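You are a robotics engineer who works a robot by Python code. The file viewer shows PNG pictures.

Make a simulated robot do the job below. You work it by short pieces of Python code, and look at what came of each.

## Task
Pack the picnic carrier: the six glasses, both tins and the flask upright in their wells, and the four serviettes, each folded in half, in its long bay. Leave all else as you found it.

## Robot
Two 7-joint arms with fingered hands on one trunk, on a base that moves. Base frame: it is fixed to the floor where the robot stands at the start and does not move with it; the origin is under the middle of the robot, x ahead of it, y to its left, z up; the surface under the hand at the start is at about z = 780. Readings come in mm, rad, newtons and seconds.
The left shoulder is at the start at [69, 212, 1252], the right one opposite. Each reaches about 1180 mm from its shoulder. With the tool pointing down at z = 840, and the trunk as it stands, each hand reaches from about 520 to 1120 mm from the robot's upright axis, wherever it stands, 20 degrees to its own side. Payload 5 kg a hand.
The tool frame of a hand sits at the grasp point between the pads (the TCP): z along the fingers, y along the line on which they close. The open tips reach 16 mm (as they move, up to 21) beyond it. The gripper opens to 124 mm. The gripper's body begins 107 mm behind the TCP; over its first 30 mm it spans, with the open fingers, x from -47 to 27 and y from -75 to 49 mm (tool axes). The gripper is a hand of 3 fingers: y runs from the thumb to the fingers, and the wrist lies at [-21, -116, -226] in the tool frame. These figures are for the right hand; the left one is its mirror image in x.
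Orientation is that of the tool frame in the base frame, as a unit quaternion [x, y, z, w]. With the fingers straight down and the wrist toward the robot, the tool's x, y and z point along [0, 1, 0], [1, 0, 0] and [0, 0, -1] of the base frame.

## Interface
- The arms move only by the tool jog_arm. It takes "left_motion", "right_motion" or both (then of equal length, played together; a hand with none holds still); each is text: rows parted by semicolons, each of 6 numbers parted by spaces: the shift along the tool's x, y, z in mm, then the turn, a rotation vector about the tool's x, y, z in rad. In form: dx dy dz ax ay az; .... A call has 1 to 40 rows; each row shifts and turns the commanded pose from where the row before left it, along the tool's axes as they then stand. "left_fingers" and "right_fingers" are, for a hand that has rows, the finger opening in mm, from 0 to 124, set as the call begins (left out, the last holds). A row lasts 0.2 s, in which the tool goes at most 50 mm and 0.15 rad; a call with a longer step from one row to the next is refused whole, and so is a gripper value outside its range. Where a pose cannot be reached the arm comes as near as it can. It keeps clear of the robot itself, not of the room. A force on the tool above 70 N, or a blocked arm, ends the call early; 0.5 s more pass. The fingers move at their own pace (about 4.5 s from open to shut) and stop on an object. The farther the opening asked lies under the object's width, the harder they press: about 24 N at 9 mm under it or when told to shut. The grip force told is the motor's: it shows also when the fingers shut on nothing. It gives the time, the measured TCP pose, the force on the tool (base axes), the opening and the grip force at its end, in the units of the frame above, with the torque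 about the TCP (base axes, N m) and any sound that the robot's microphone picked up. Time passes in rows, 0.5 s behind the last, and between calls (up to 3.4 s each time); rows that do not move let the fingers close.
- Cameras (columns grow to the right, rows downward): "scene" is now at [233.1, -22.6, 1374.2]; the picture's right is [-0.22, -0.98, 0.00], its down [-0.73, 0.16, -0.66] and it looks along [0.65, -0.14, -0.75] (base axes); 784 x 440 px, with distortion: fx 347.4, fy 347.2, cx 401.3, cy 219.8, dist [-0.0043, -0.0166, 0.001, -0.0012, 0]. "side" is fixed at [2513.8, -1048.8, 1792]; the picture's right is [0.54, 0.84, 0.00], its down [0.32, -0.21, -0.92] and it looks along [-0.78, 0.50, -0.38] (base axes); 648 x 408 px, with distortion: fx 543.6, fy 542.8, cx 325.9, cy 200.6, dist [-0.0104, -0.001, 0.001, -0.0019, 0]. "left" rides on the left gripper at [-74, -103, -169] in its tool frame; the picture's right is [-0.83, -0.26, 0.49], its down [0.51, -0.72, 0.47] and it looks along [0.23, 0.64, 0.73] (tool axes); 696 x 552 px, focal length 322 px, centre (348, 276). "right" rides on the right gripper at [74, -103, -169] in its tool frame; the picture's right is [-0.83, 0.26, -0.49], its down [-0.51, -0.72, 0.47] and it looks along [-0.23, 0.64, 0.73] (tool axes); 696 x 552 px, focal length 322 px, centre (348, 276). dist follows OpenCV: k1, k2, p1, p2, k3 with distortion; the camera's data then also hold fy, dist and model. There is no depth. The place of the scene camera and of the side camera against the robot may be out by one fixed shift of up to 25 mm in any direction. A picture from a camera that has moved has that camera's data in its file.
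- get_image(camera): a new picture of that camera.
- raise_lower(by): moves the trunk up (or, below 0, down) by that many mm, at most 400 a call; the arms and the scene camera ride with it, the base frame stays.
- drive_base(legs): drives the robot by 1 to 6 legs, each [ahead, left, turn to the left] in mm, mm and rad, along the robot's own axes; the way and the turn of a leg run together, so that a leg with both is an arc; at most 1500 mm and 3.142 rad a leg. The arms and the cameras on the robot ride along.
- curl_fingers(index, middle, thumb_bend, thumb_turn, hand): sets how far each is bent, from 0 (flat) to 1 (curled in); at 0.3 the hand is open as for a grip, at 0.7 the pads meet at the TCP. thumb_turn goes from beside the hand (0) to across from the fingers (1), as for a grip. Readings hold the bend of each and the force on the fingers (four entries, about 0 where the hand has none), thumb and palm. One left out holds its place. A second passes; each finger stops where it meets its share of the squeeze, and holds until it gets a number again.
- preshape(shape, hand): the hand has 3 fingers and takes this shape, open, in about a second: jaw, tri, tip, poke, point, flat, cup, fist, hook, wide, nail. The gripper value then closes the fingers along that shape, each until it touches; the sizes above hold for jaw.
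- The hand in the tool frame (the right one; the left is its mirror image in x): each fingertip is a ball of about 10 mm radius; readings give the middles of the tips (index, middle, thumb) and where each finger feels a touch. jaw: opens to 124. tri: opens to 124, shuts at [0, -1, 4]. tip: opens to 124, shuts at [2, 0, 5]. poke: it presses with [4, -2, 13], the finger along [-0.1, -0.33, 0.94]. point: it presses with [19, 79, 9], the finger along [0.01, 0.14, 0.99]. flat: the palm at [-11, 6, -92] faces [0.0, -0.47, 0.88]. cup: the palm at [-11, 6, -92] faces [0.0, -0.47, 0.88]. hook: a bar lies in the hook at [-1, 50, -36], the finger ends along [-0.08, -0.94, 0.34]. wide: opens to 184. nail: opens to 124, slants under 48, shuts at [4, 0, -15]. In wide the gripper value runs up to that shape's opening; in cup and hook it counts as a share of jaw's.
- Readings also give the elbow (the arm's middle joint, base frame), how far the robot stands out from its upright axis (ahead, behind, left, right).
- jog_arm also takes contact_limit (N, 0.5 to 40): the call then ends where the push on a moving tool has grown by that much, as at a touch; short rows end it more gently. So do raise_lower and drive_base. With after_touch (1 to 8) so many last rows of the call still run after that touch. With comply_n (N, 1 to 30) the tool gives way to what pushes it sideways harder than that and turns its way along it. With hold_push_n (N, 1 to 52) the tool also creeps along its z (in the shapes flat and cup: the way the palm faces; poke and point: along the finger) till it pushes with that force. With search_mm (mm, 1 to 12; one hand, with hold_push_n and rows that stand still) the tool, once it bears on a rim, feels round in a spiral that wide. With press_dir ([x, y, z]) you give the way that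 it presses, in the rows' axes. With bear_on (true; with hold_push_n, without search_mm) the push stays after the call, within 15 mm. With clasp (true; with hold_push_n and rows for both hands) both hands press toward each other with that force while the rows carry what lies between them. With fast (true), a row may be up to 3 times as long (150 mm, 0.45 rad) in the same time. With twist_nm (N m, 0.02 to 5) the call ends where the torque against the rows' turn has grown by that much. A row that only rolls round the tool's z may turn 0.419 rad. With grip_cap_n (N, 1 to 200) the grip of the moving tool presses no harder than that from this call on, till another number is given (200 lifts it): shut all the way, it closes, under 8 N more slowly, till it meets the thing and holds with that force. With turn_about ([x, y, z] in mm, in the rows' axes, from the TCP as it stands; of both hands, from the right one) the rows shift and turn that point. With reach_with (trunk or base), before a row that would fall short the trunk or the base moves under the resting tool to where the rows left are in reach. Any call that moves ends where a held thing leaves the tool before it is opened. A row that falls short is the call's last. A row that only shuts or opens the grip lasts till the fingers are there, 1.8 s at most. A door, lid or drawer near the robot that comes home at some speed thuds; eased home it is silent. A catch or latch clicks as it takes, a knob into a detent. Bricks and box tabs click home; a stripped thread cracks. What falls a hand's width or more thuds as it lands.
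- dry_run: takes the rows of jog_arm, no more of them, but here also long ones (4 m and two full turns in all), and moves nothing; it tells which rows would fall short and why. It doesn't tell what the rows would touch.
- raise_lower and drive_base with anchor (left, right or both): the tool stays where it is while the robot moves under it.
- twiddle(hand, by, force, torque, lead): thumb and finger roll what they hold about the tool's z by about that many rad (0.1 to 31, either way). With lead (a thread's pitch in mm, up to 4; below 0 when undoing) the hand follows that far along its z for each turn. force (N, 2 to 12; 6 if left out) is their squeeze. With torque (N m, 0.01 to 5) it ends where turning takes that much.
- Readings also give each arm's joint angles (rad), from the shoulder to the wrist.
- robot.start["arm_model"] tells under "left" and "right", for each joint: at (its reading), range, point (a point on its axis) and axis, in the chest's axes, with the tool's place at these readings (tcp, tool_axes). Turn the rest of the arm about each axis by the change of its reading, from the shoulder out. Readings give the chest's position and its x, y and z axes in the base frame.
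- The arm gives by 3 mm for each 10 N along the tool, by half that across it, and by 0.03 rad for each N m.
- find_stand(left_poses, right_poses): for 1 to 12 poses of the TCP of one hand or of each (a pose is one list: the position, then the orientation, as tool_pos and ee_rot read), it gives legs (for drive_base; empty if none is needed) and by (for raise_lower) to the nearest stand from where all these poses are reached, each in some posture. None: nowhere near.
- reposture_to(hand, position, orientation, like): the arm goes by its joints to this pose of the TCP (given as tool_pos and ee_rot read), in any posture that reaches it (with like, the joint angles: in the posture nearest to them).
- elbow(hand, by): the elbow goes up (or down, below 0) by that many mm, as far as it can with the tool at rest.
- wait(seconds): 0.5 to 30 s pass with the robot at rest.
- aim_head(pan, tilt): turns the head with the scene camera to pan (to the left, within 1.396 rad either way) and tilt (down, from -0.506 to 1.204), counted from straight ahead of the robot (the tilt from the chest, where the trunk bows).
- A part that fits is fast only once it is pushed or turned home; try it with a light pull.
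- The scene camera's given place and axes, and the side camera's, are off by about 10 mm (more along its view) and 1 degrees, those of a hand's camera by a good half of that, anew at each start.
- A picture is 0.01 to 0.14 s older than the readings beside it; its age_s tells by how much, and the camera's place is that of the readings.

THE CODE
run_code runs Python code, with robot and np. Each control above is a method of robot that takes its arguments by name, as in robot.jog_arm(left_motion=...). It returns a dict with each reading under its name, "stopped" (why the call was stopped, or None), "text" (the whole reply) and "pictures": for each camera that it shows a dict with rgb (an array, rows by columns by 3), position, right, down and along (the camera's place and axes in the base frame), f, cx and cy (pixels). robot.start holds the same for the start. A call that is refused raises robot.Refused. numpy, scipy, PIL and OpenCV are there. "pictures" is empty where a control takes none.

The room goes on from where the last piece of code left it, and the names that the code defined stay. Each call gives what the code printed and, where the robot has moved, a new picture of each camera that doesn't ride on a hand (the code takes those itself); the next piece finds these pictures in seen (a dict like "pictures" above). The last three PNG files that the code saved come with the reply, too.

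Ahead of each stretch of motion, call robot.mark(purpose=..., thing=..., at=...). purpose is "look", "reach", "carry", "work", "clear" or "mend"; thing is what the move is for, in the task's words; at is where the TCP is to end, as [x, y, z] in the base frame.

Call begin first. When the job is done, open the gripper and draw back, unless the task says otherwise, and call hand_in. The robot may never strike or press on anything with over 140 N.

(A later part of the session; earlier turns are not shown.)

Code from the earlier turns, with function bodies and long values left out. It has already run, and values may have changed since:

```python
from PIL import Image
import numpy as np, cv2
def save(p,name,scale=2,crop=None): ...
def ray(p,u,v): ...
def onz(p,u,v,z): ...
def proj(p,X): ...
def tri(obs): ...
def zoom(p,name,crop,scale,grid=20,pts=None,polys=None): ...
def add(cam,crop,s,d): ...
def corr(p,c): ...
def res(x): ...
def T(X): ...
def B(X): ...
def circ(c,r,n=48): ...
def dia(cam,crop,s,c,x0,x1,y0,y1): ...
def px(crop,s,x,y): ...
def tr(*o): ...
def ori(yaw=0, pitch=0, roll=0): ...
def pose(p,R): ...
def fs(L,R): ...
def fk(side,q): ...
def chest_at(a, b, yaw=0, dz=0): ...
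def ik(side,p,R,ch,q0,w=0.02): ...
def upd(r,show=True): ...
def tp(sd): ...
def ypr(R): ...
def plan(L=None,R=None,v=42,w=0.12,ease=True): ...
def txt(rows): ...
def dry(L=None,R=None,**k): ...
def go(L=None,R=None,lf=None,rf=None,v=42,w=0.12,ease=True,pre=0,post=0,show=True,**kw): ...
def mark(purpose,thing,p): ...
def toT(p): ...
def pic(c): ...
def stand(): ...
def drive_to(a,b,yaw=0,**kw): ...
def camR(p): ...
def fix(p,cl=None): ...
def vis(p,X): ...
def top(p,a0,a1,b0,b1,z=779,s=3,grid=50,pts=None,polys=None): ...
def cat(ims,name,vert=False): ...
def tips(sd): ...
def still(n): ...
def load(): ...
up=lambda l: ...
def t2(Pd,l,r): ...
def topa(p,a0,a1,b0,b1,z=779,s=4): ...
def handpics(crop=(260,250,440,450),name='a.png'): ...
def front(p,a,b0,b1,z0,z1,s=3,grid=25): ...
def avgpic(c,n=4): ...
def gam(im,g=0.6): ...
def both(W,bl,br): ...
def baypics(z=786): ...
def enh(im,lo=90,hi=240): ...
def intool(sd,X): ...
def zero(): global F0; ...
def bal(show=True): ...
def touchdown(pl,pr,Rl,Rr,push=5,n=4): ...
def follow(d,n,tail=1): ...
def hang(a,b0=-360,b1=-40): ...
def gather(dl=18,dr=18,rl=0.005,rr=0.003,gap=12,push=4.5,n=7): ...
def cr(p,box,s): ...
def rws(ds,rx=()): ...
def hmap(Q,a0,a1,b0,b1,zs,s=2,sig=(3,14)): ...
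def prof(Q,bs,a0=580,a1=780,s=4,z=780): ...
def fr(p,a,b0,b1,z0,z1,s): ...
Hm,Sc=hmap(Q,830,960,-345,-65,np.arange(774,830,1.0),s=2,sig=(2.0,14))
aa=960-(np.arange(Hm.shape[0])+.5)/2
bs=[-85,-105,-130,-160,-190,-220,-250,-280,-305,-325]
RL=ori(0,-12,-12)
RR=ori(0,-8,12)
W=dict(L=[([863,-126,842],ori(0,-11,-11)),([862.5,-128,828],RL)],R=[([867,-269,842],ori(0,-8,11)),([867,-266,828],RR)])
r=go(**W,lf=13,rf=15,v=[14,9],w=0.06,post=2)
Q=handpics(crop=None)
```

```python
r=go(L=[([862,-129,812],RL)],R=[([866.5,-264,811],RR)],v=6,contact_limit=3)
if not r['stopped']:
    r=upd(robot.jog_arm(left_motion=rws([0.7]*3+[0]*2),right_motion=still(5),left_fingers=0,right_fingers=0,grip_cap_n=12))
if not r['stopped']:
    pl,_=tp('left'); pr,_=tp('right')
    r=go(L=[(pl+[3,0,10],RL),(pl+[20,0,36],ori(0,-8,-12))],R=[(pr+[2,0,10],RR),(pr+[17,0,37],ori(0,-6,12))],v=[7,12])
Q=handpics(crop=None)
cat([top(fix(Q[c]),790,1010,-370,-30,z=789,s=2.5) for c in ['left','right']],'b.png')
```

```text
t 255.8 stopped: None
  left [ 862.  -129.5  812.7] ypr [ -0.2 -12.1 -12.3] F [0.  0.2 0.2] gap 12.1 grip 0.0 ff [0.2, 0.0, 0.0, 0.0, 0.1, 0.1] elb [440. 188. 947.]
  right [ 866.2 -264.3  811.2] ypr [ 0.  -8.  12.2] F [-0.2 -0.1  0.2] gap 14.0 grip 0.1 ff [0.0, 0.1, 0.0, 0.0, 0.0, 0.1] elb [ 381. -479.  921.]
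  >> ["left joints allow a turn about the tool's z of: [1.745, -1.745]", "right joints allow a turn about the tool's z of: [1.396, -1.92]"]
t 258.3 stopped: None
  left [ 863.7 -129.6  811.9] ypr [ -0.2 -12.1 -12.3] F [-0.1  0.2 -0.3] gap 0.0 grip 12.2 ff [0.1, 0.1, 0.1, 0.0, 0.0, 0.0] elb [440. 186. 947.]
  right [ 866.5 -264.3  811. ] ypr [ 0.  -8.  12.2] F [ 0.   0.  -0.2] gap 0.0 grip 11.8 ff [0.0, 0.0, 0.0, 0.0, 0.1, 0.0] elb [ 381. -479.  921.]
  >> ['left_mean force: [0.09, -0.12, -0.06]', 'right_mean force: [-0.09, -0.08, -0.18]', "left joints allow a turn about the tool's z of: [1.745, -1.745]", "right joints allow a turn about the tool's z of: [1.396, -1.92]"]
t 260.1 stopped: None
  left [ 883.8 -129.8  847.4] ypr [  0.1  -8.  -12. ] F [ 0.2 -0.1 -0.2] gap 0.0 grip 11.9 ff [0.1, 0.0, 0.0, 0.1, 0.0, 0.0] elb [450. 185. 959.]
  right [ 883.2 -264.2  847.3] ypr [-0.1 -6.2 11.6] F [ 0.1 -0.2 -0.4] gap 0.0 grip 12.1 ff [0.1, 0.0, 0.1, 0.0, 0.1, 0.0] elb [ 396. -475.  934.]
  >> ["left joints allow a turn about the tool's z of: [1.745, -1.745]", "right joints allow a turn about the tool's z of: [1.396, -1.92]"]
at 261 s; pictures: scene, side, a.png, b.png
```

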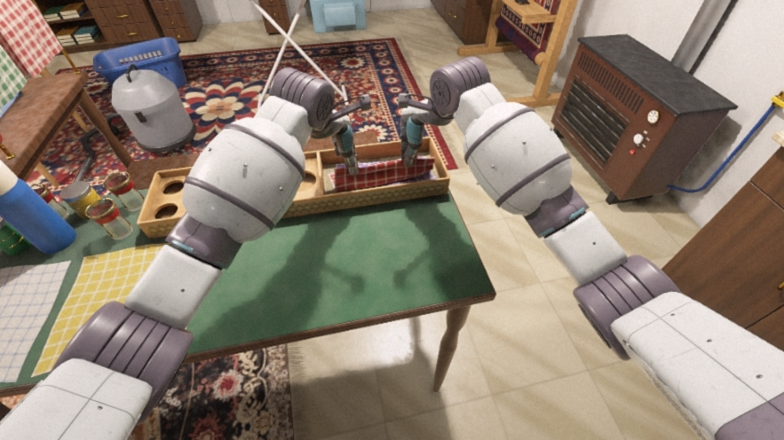

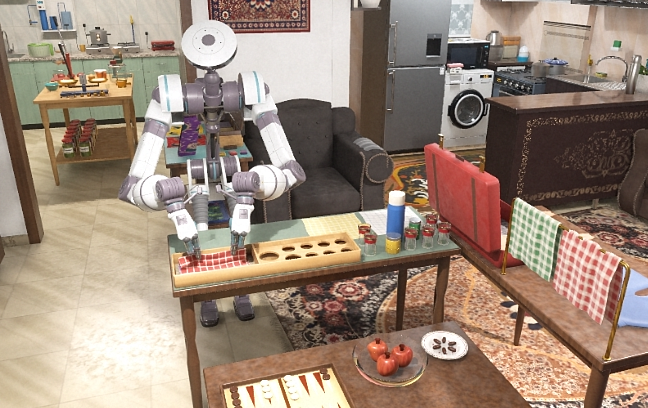

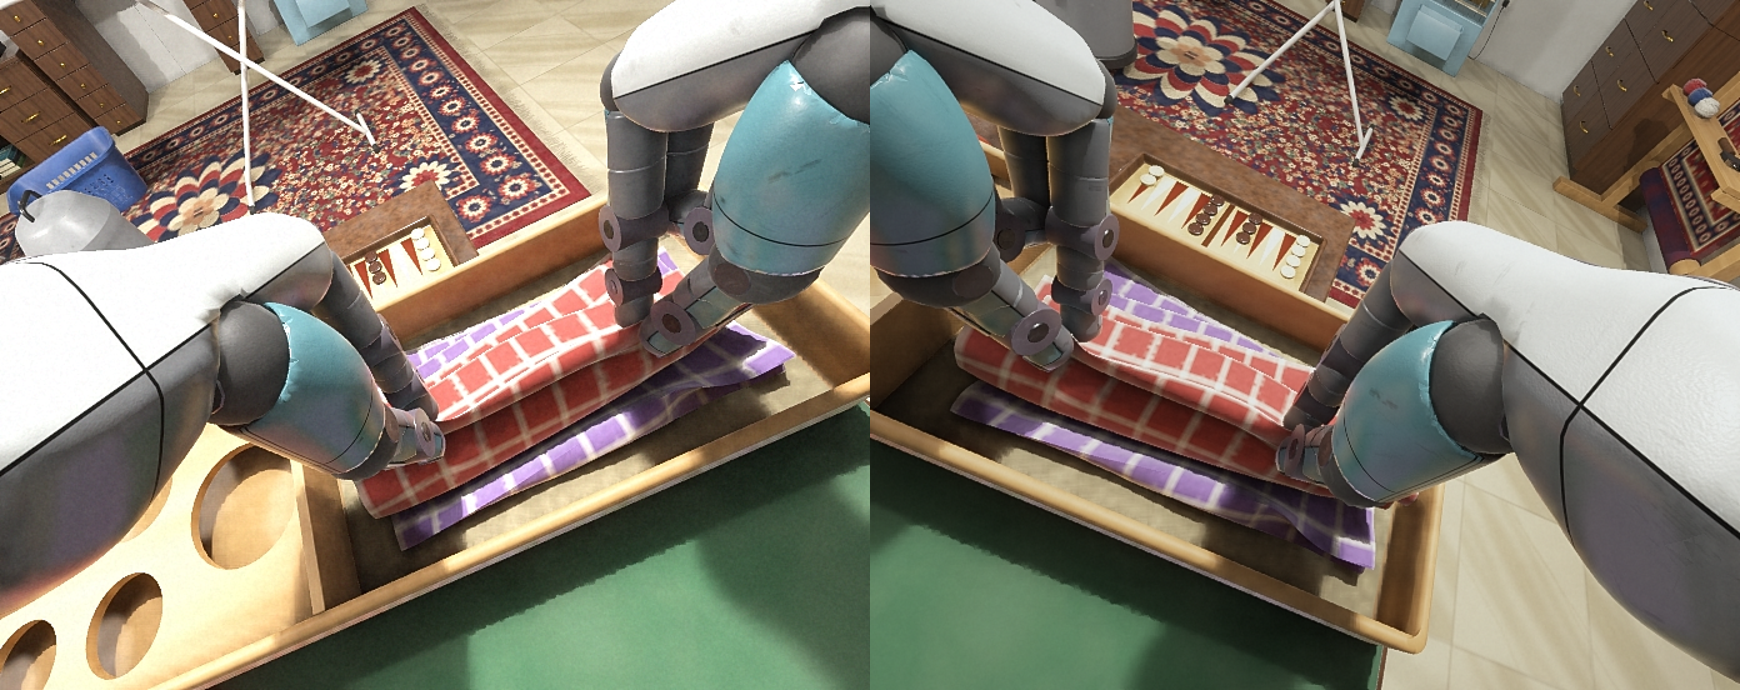

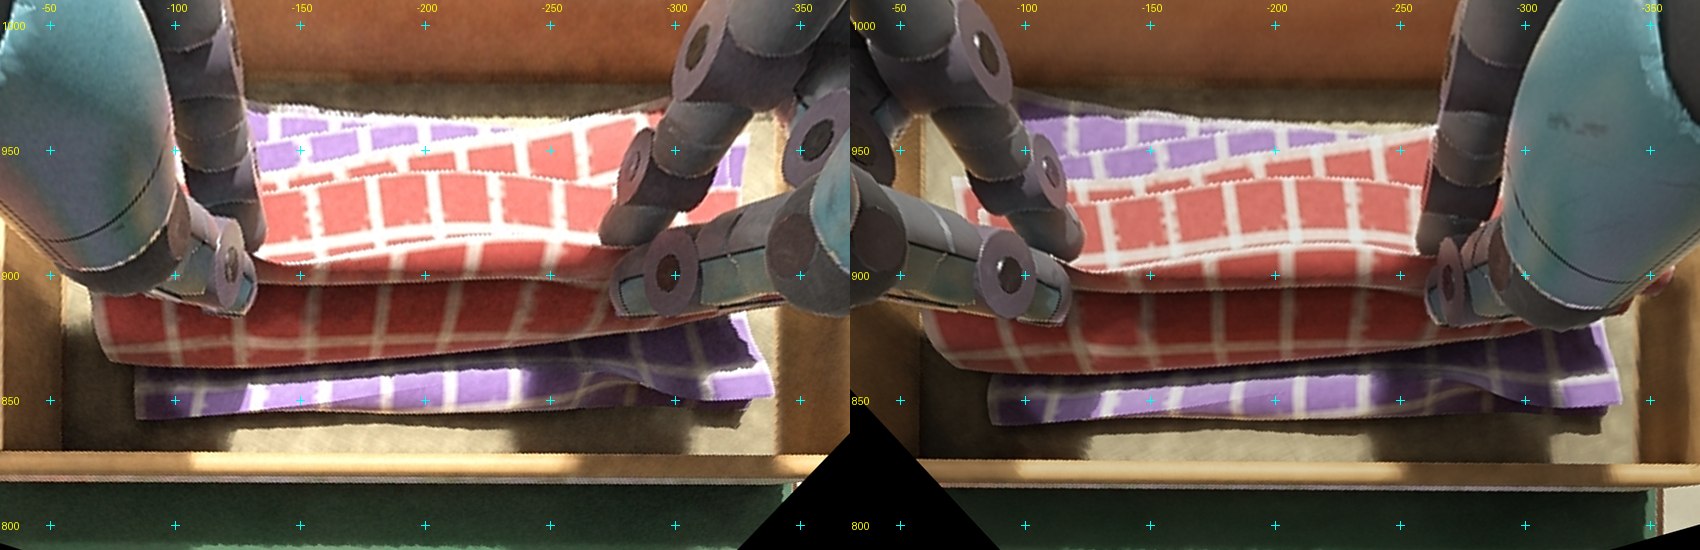

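```python
def both2(W,bl,br,ro=12): return dict(L=[([a,bl,z],ori(0,p,-ro)) for a,z,p in W],R=[([a,br,z],ori(0,p,ro)) for a,z,p in W])
mark('mend','red serviette',[962,-130,975])
r=go(**both2([(925,895,-3),(955,945,0),(962,975,0)],-129,-265),v=[24,24,14],post=2)
Q=hang(962)
```

```text
t 263.1 stopped: None
  left [ 961.9 -129.2  974.5] ypr [ -0.1   0.  -11.9] F [ 0.1 -0.1 -0.2] gap 0.0 grip 11.8 ff [0.0, 0.0, 0.0, 0.0, 0.1, 0.0] elb [ 500.  164. 1030.]
  right [ 961.6 -265.9  975.7] ypr [-0.1  0.1 12.3] F [-0.1  0.1 -0.3] gap 0.0 grip 12.3 ff [0.1, 0.0, 0.0, 0.1, 0.0, 0.0] elb [ 461. -457. 1005.]
  >> ['left_mean force: [-0.06, -0.06, -0.14]', 'right_mean force: [-0.11, -0.1, -0.16]', "left joints allow a turn about the tool's z of: [1.571, -1.571]", "right joints allow a turn about the tool's z of: [1.396, -1.571]"]
at 264 s; pictures: scene, side, b.png, a.png
```

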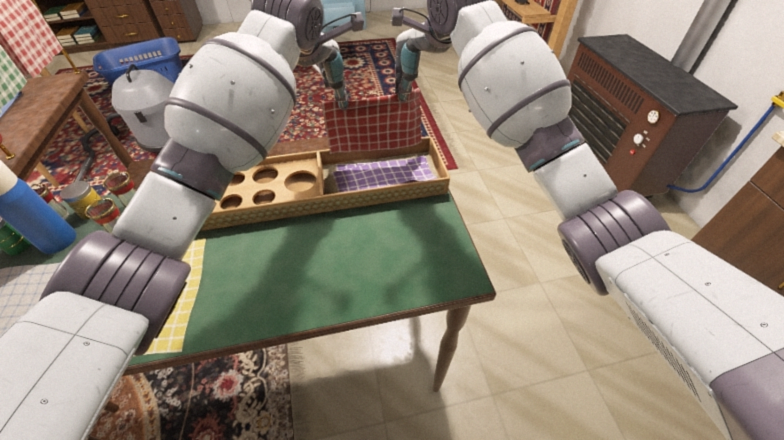

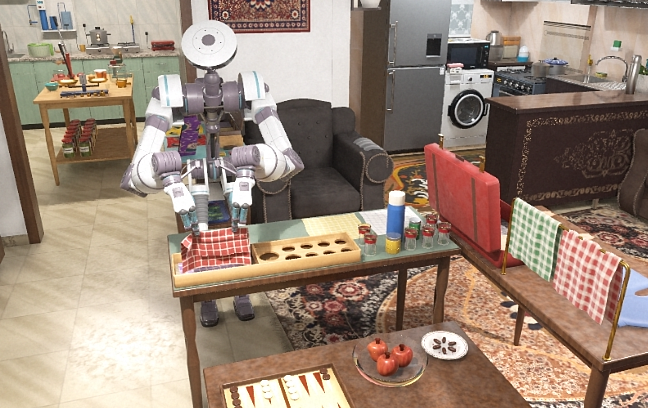

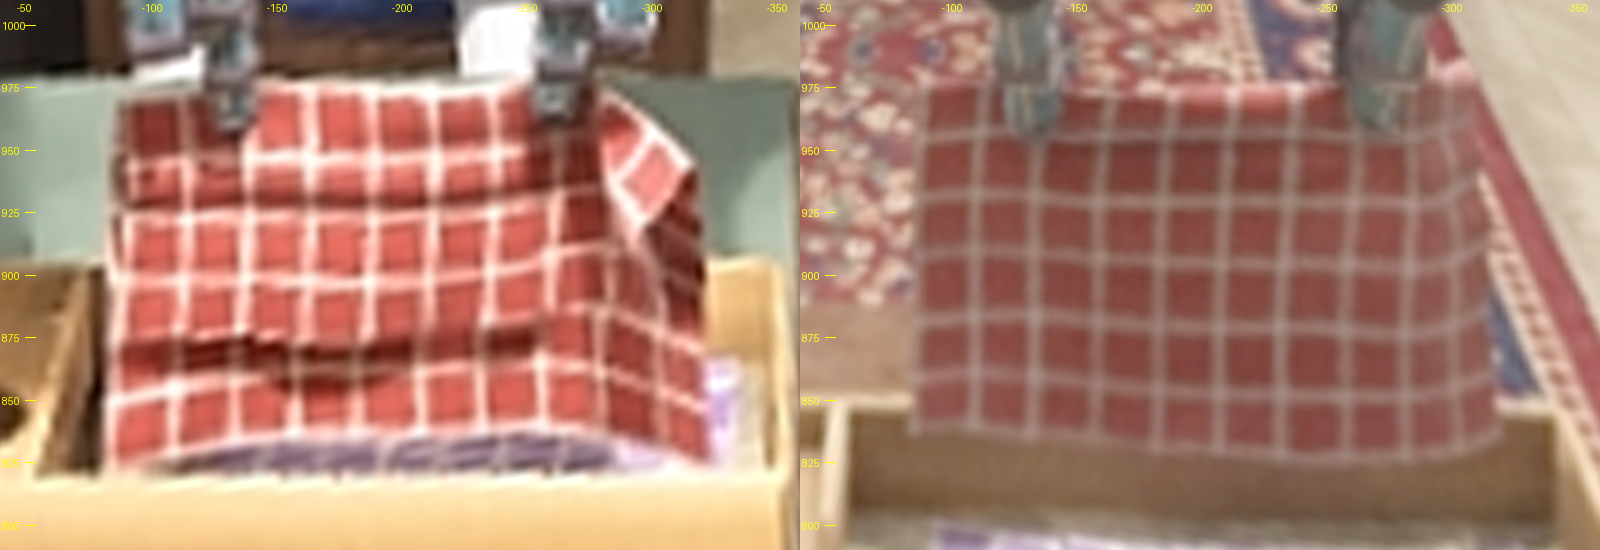

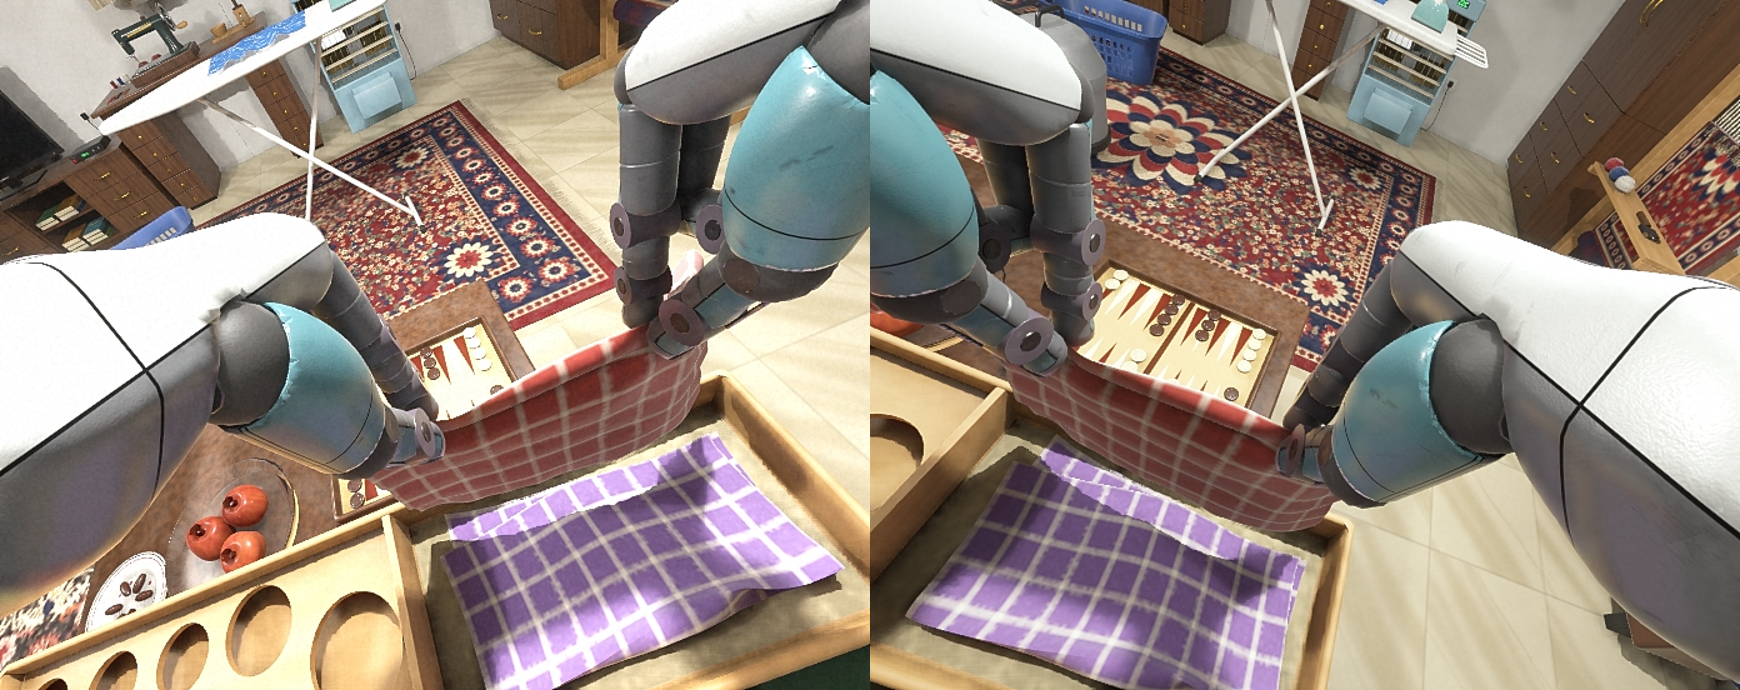

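```python
Q={c:pic(c) for c in ['left','right']}
cat([top(fix(Q[c]),810,1010,-370,-30,z=787,s=2.5) for c in ['left','right']],'b.png')
s6=avgpic('side',2); sc=pic('scene')
zoom(s6,'c.png',(165,205,275,290),11,grid=0)
cat([cr(Q['left'],(340,330,680,552),2.6),cr(Q['right'],(20,330,360,552),2.6)],'a.png')
```

```text
at 264 s; pictures: b.png, c.png, a.png
```

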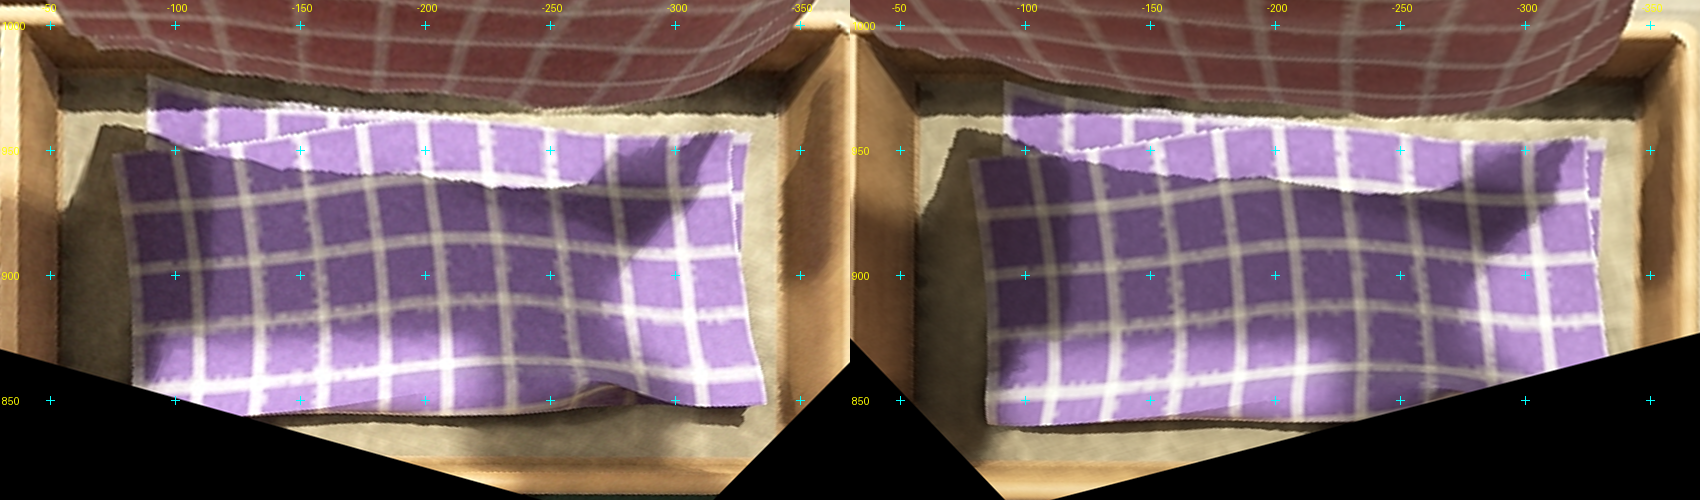

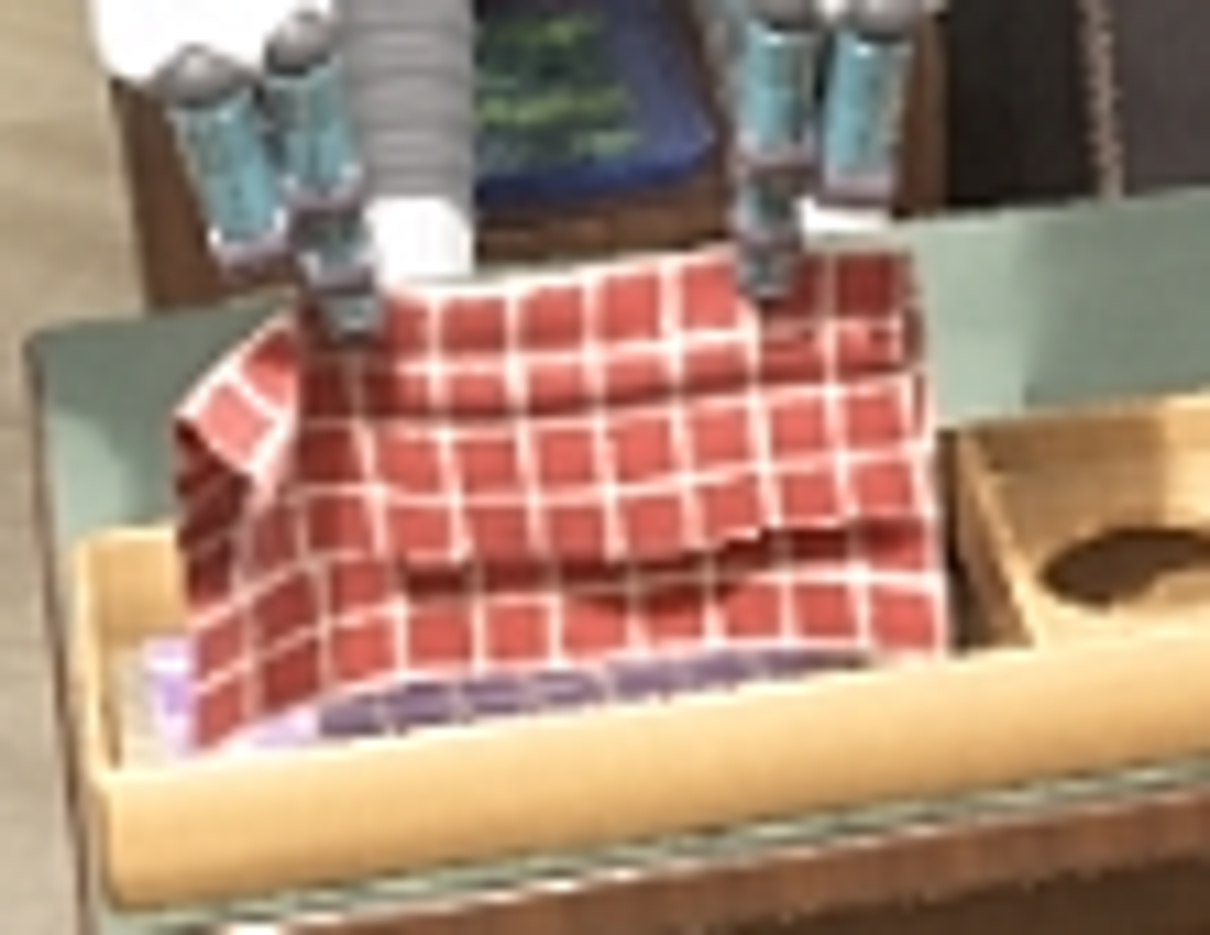

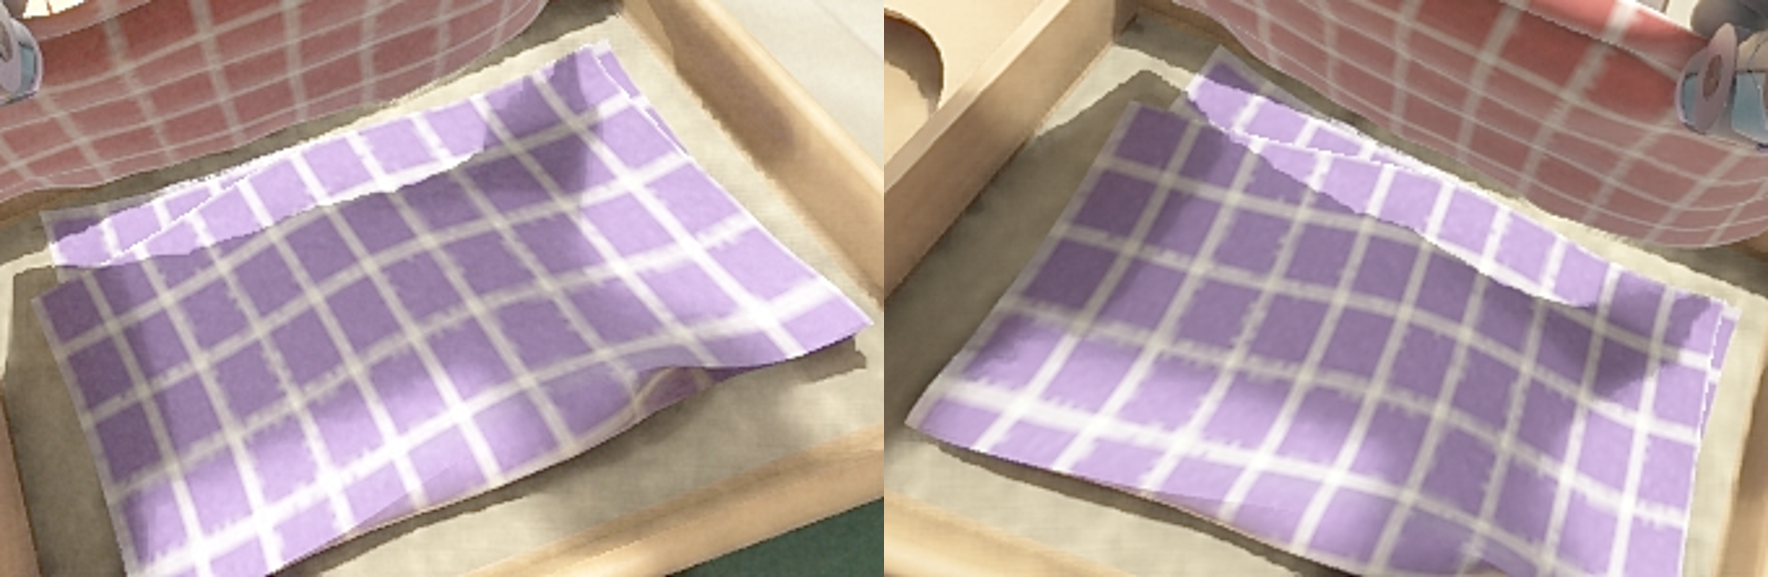

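```python
print(tp('left')[0], tp('right')[0])
hang(962)
```

```text
[ 961.854 -129.239  974.5  ] [ 961.629 -265.92   975.7  ]
at 264 s; pictures: b.png, a.png
```

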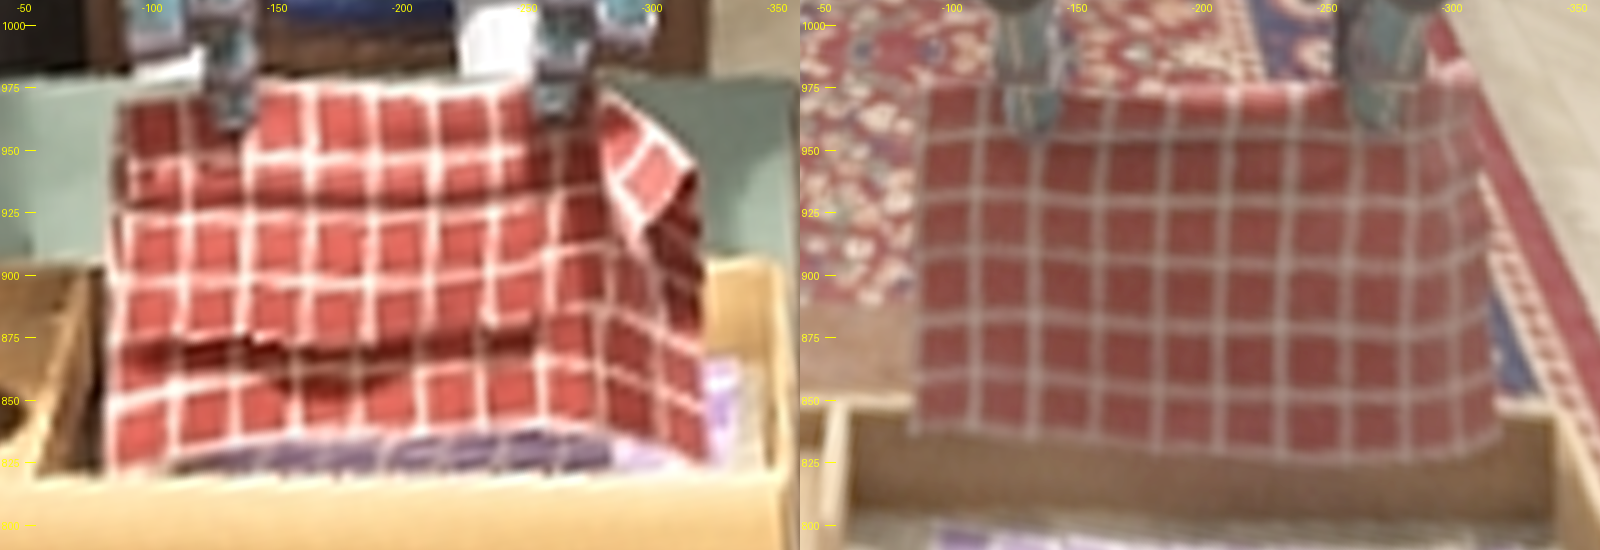

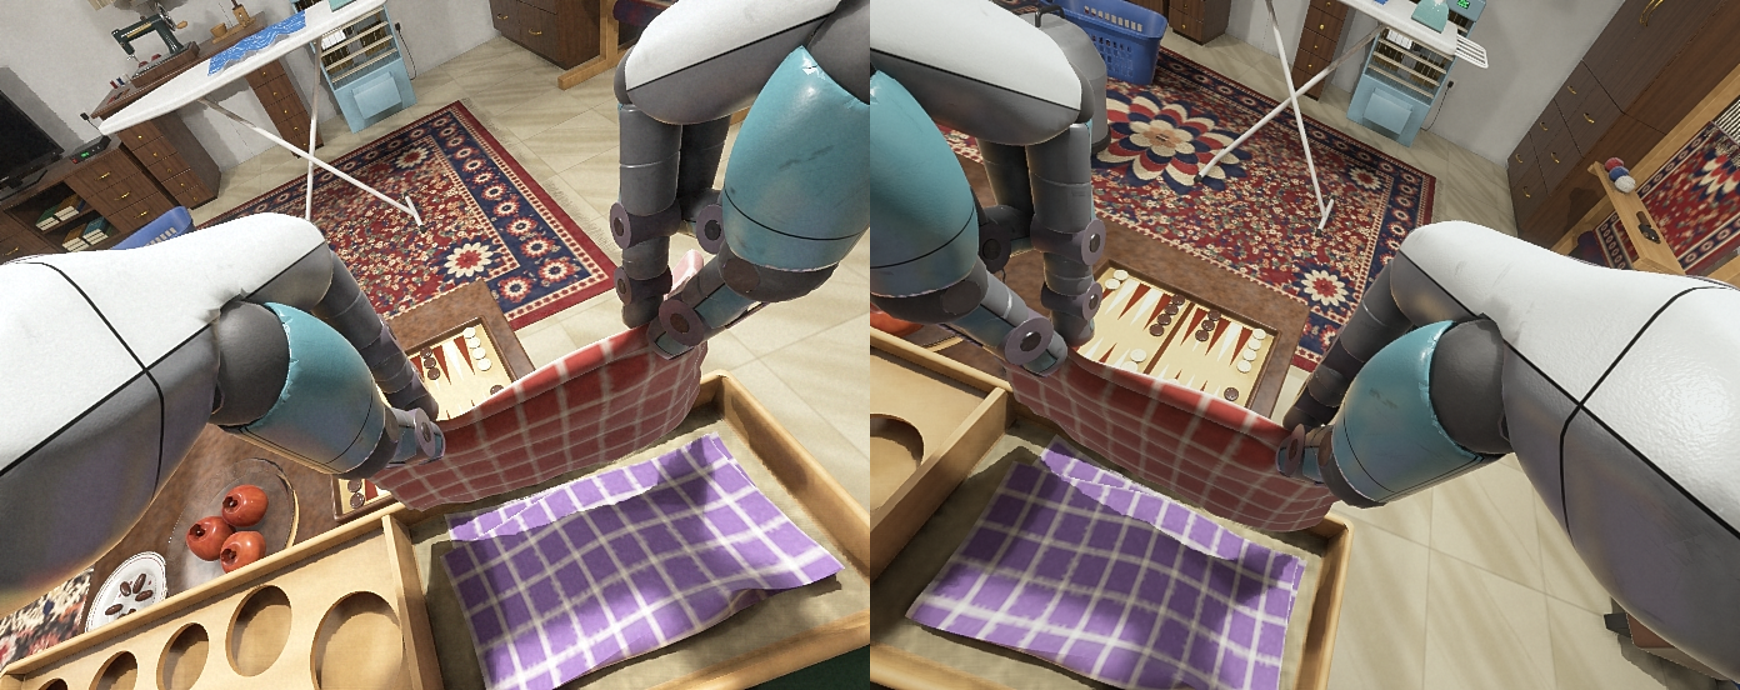

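```python
sd_=avgpic('side',8); sc_=avgpic('scene',6); l_=avgpic('left',3); r_=avgpic('right',3)
P=np.array([[975,-290,920.]])
ims=[]
for p,hw,s in [(sd_,32,12),(sc_,48,8)]:
    u,v=proj(fix(p),P)[0]; print(u,v)
    ims.append(cr(p,(int(u-hw),int(v-hw),int(u+hw),int(v+hw)),s))
cat(ims,'a.png')
ims=[]
for p,hw,s in [(l_,90,4.5),(r_,90,4.5)]:
    u,v=proj(fix(p),P)[0]; print(u,v)
    ims.append(cr(p,(int(u-hw),int(v-hw),int(u+hw),int(v+hw)),s))
cat(ims,'b.png')
print(fix(sd_)['position'],fix(sc_)['position'])
```

```text
189.8370746300461 248.96163791502556
409.1814144890084 111.09280178888599
543.0484068271892 274.49320757268526
358.80049473289625 374.33714364633323
[2699.136 -341.59  1788.85 ] [ 241.984 -106.687 1380.395]
at 264 s; pictures: a.png, b.png
```

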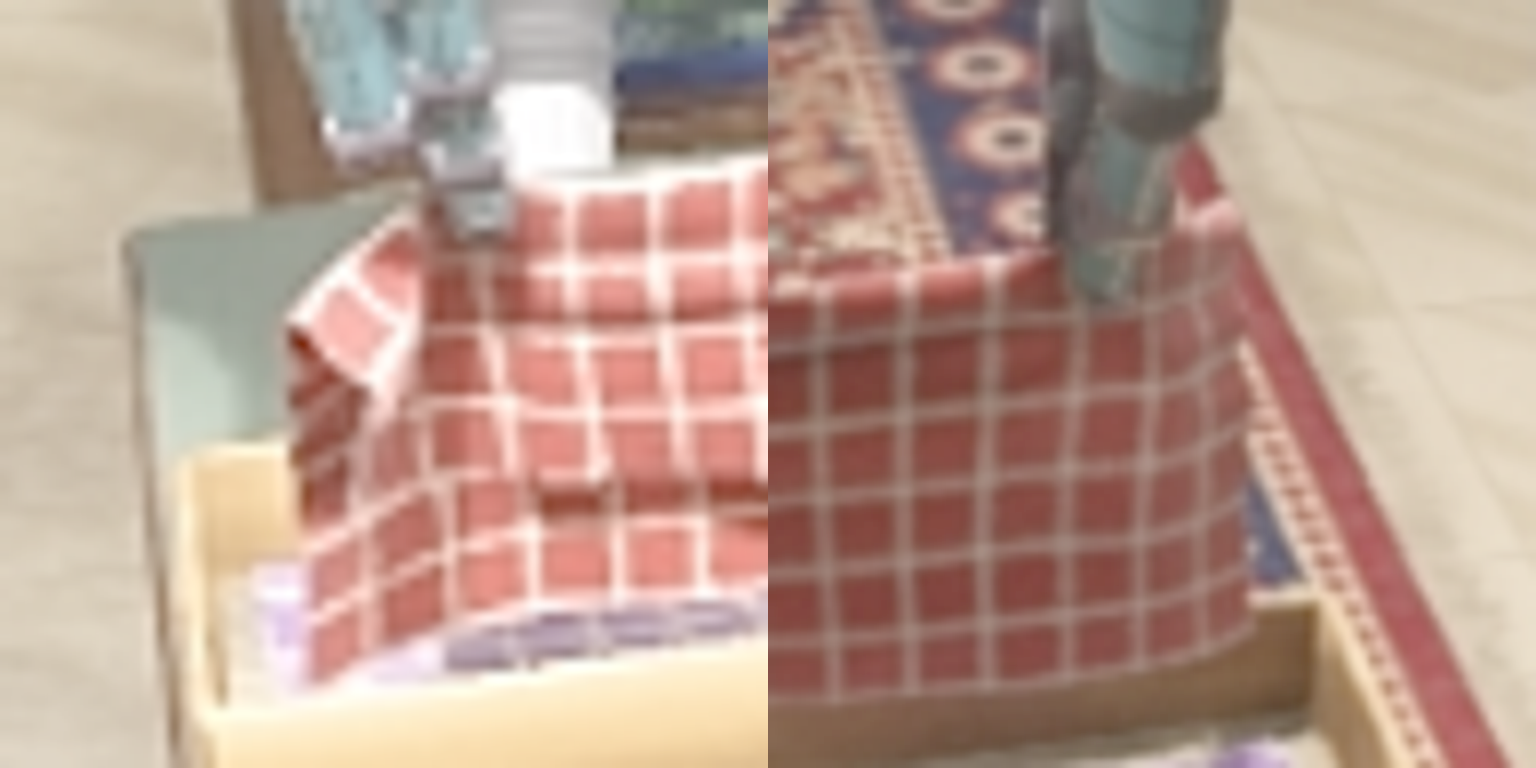

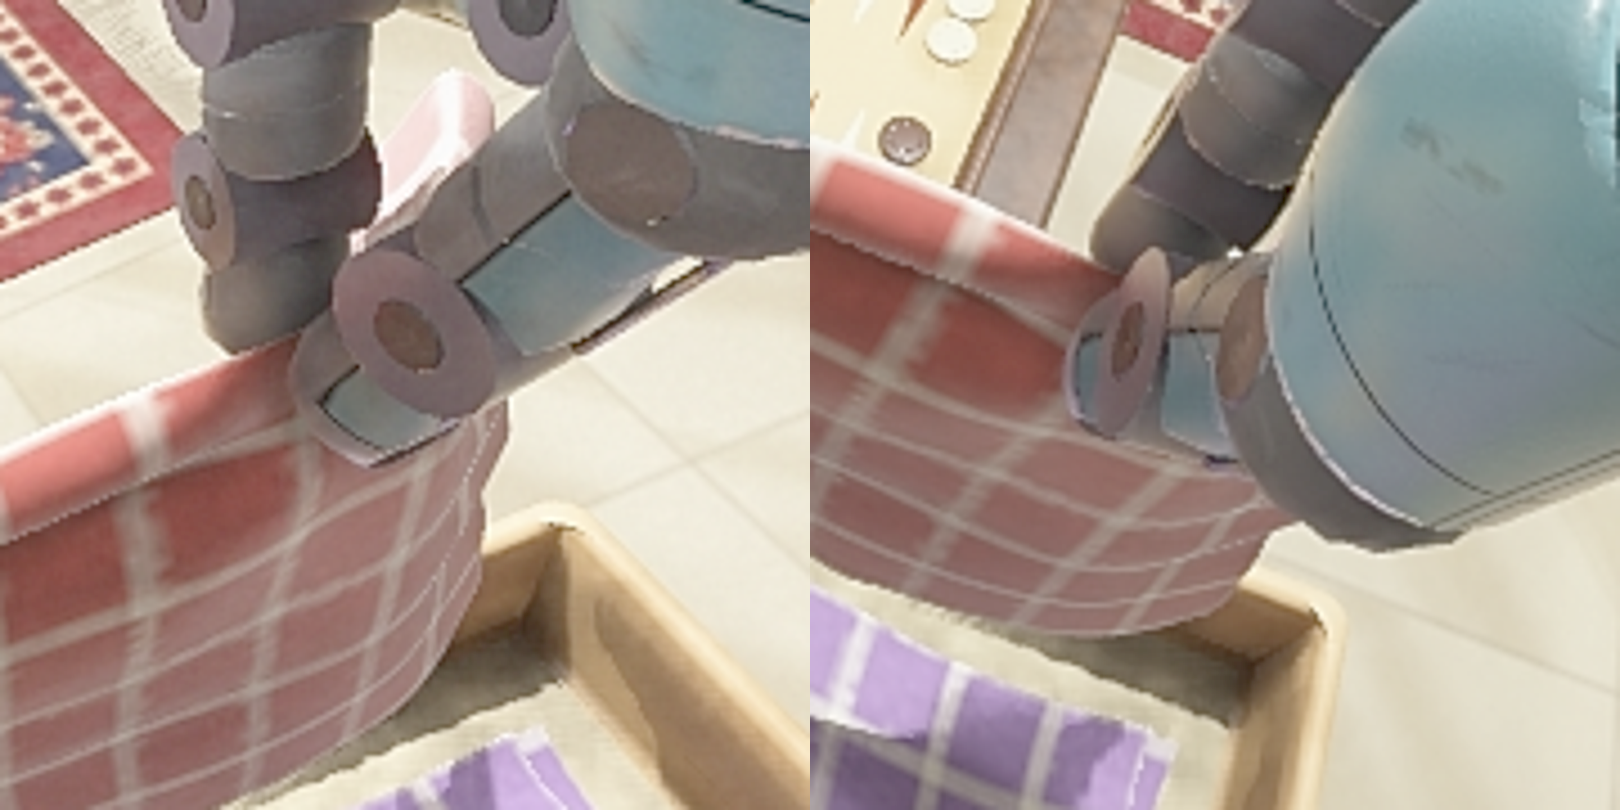

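```python
W=[(962,957,0),(973,938,0),(972,931,0),(958,918,0),(952,906,0)]
mark('carry','red serviette',[952,-257,906])
r=go(**both2(W,-120,-257),v=14)
hang(955)
```

```text
t 265.6 stopped: None
  left [ 952.1 -120.3  906.3] ypr [ -0.1   0.  -11.9] F [-0.  -0.2 -0.5] gap 0.0 grip 12.2 ff [0.1, 0.0, 0.0, 0.0, 0.0, 0.0] elb [479. 177. 996.]
  right [ 951.9 -257.2  906.2] ypr [ 0.   0.3 11.9] F [ 0.1 -0.2 -0.1] gap 0.0 grip 11.8 ff [0.0, 0.0, 0.0, 0.1, 0.0, 0.0] elb [ 439. -453.  971.]
  >> ["left joints allow a turn about the tool's z of: [1.571, -1.571]", "right joints allow a turn about the tool's z of: [1.396, -1.571]"]
at 268 s; pictures: scene, side, b.png, a.png
```

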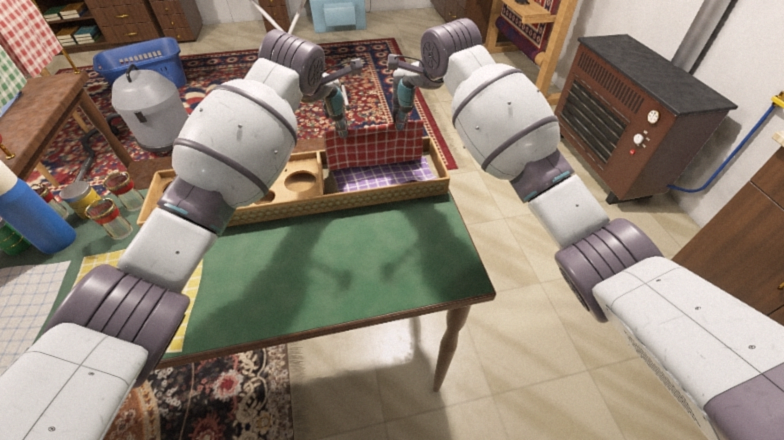

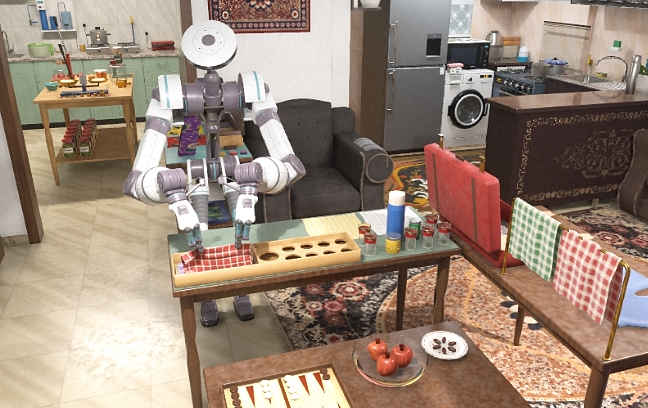

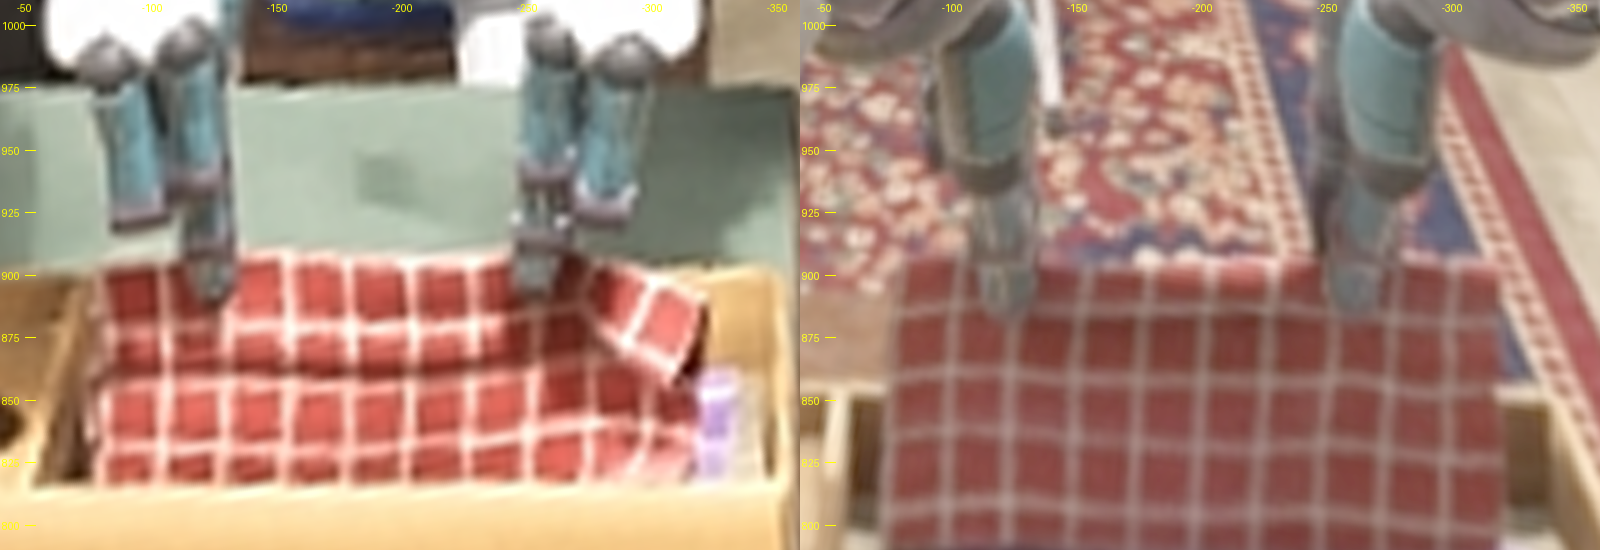

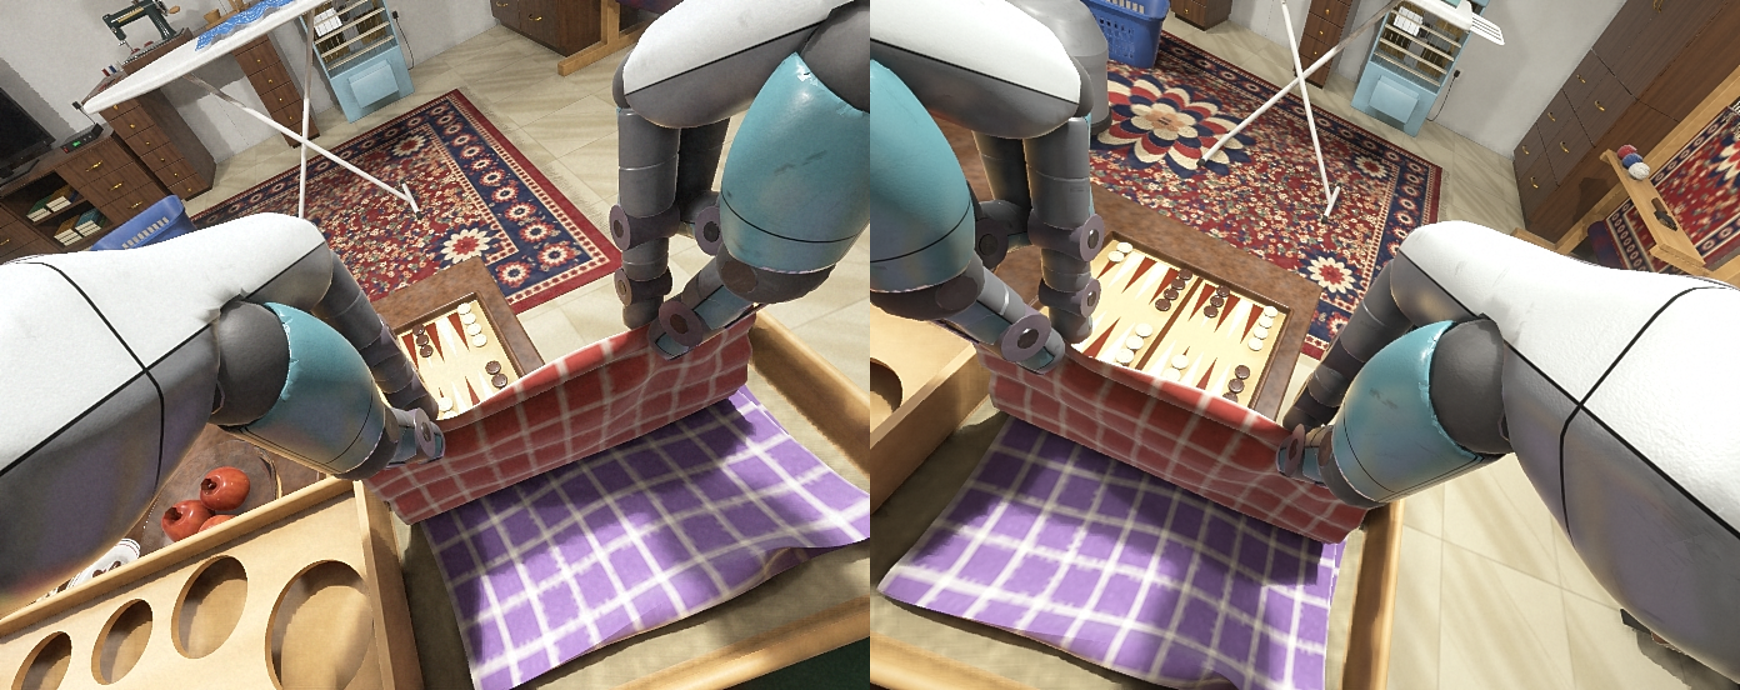

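```python
W=[(961,895,0),(961,886,0),(942,864,-1),(915,845,-3),(888,831,-6),(868,823,-9)]
mark('carry','red serviette',[868,-257,823])
r=go(**both2(W,-120,-257),v=16)
Q=baypics()
```

```text
t 270.4 stopped: None
  left [ 867.8 -119.9  823.7] ypr [  0.3  -9.1 -12.2] F [ 0.   0.2 -0.4] gap 0.0 grip 11.9 ff [0.0, 0.0, 0.1, 0.0, 0.1, 0.0] elb [437. 198. 945.]
  right [ 867.1 -256.7  822.6] ypr [ 0.1 -9.  11.9] F [ 0.  -0.1 -0.5] gap 0.0 grip 12.1 ff [0.1, 0.0, 0.0, 0.0, 0.1, 0.1] elb [ 390. -475.  927.]
  >> ["left joints allow a turn about the tool's z of: [1.92, -1.92]", "right joints allow a turn about the tool's z of: [2.269, -1.92]"]
at 270 s; pictures: scene, side, a.png, b.png, c.png
```

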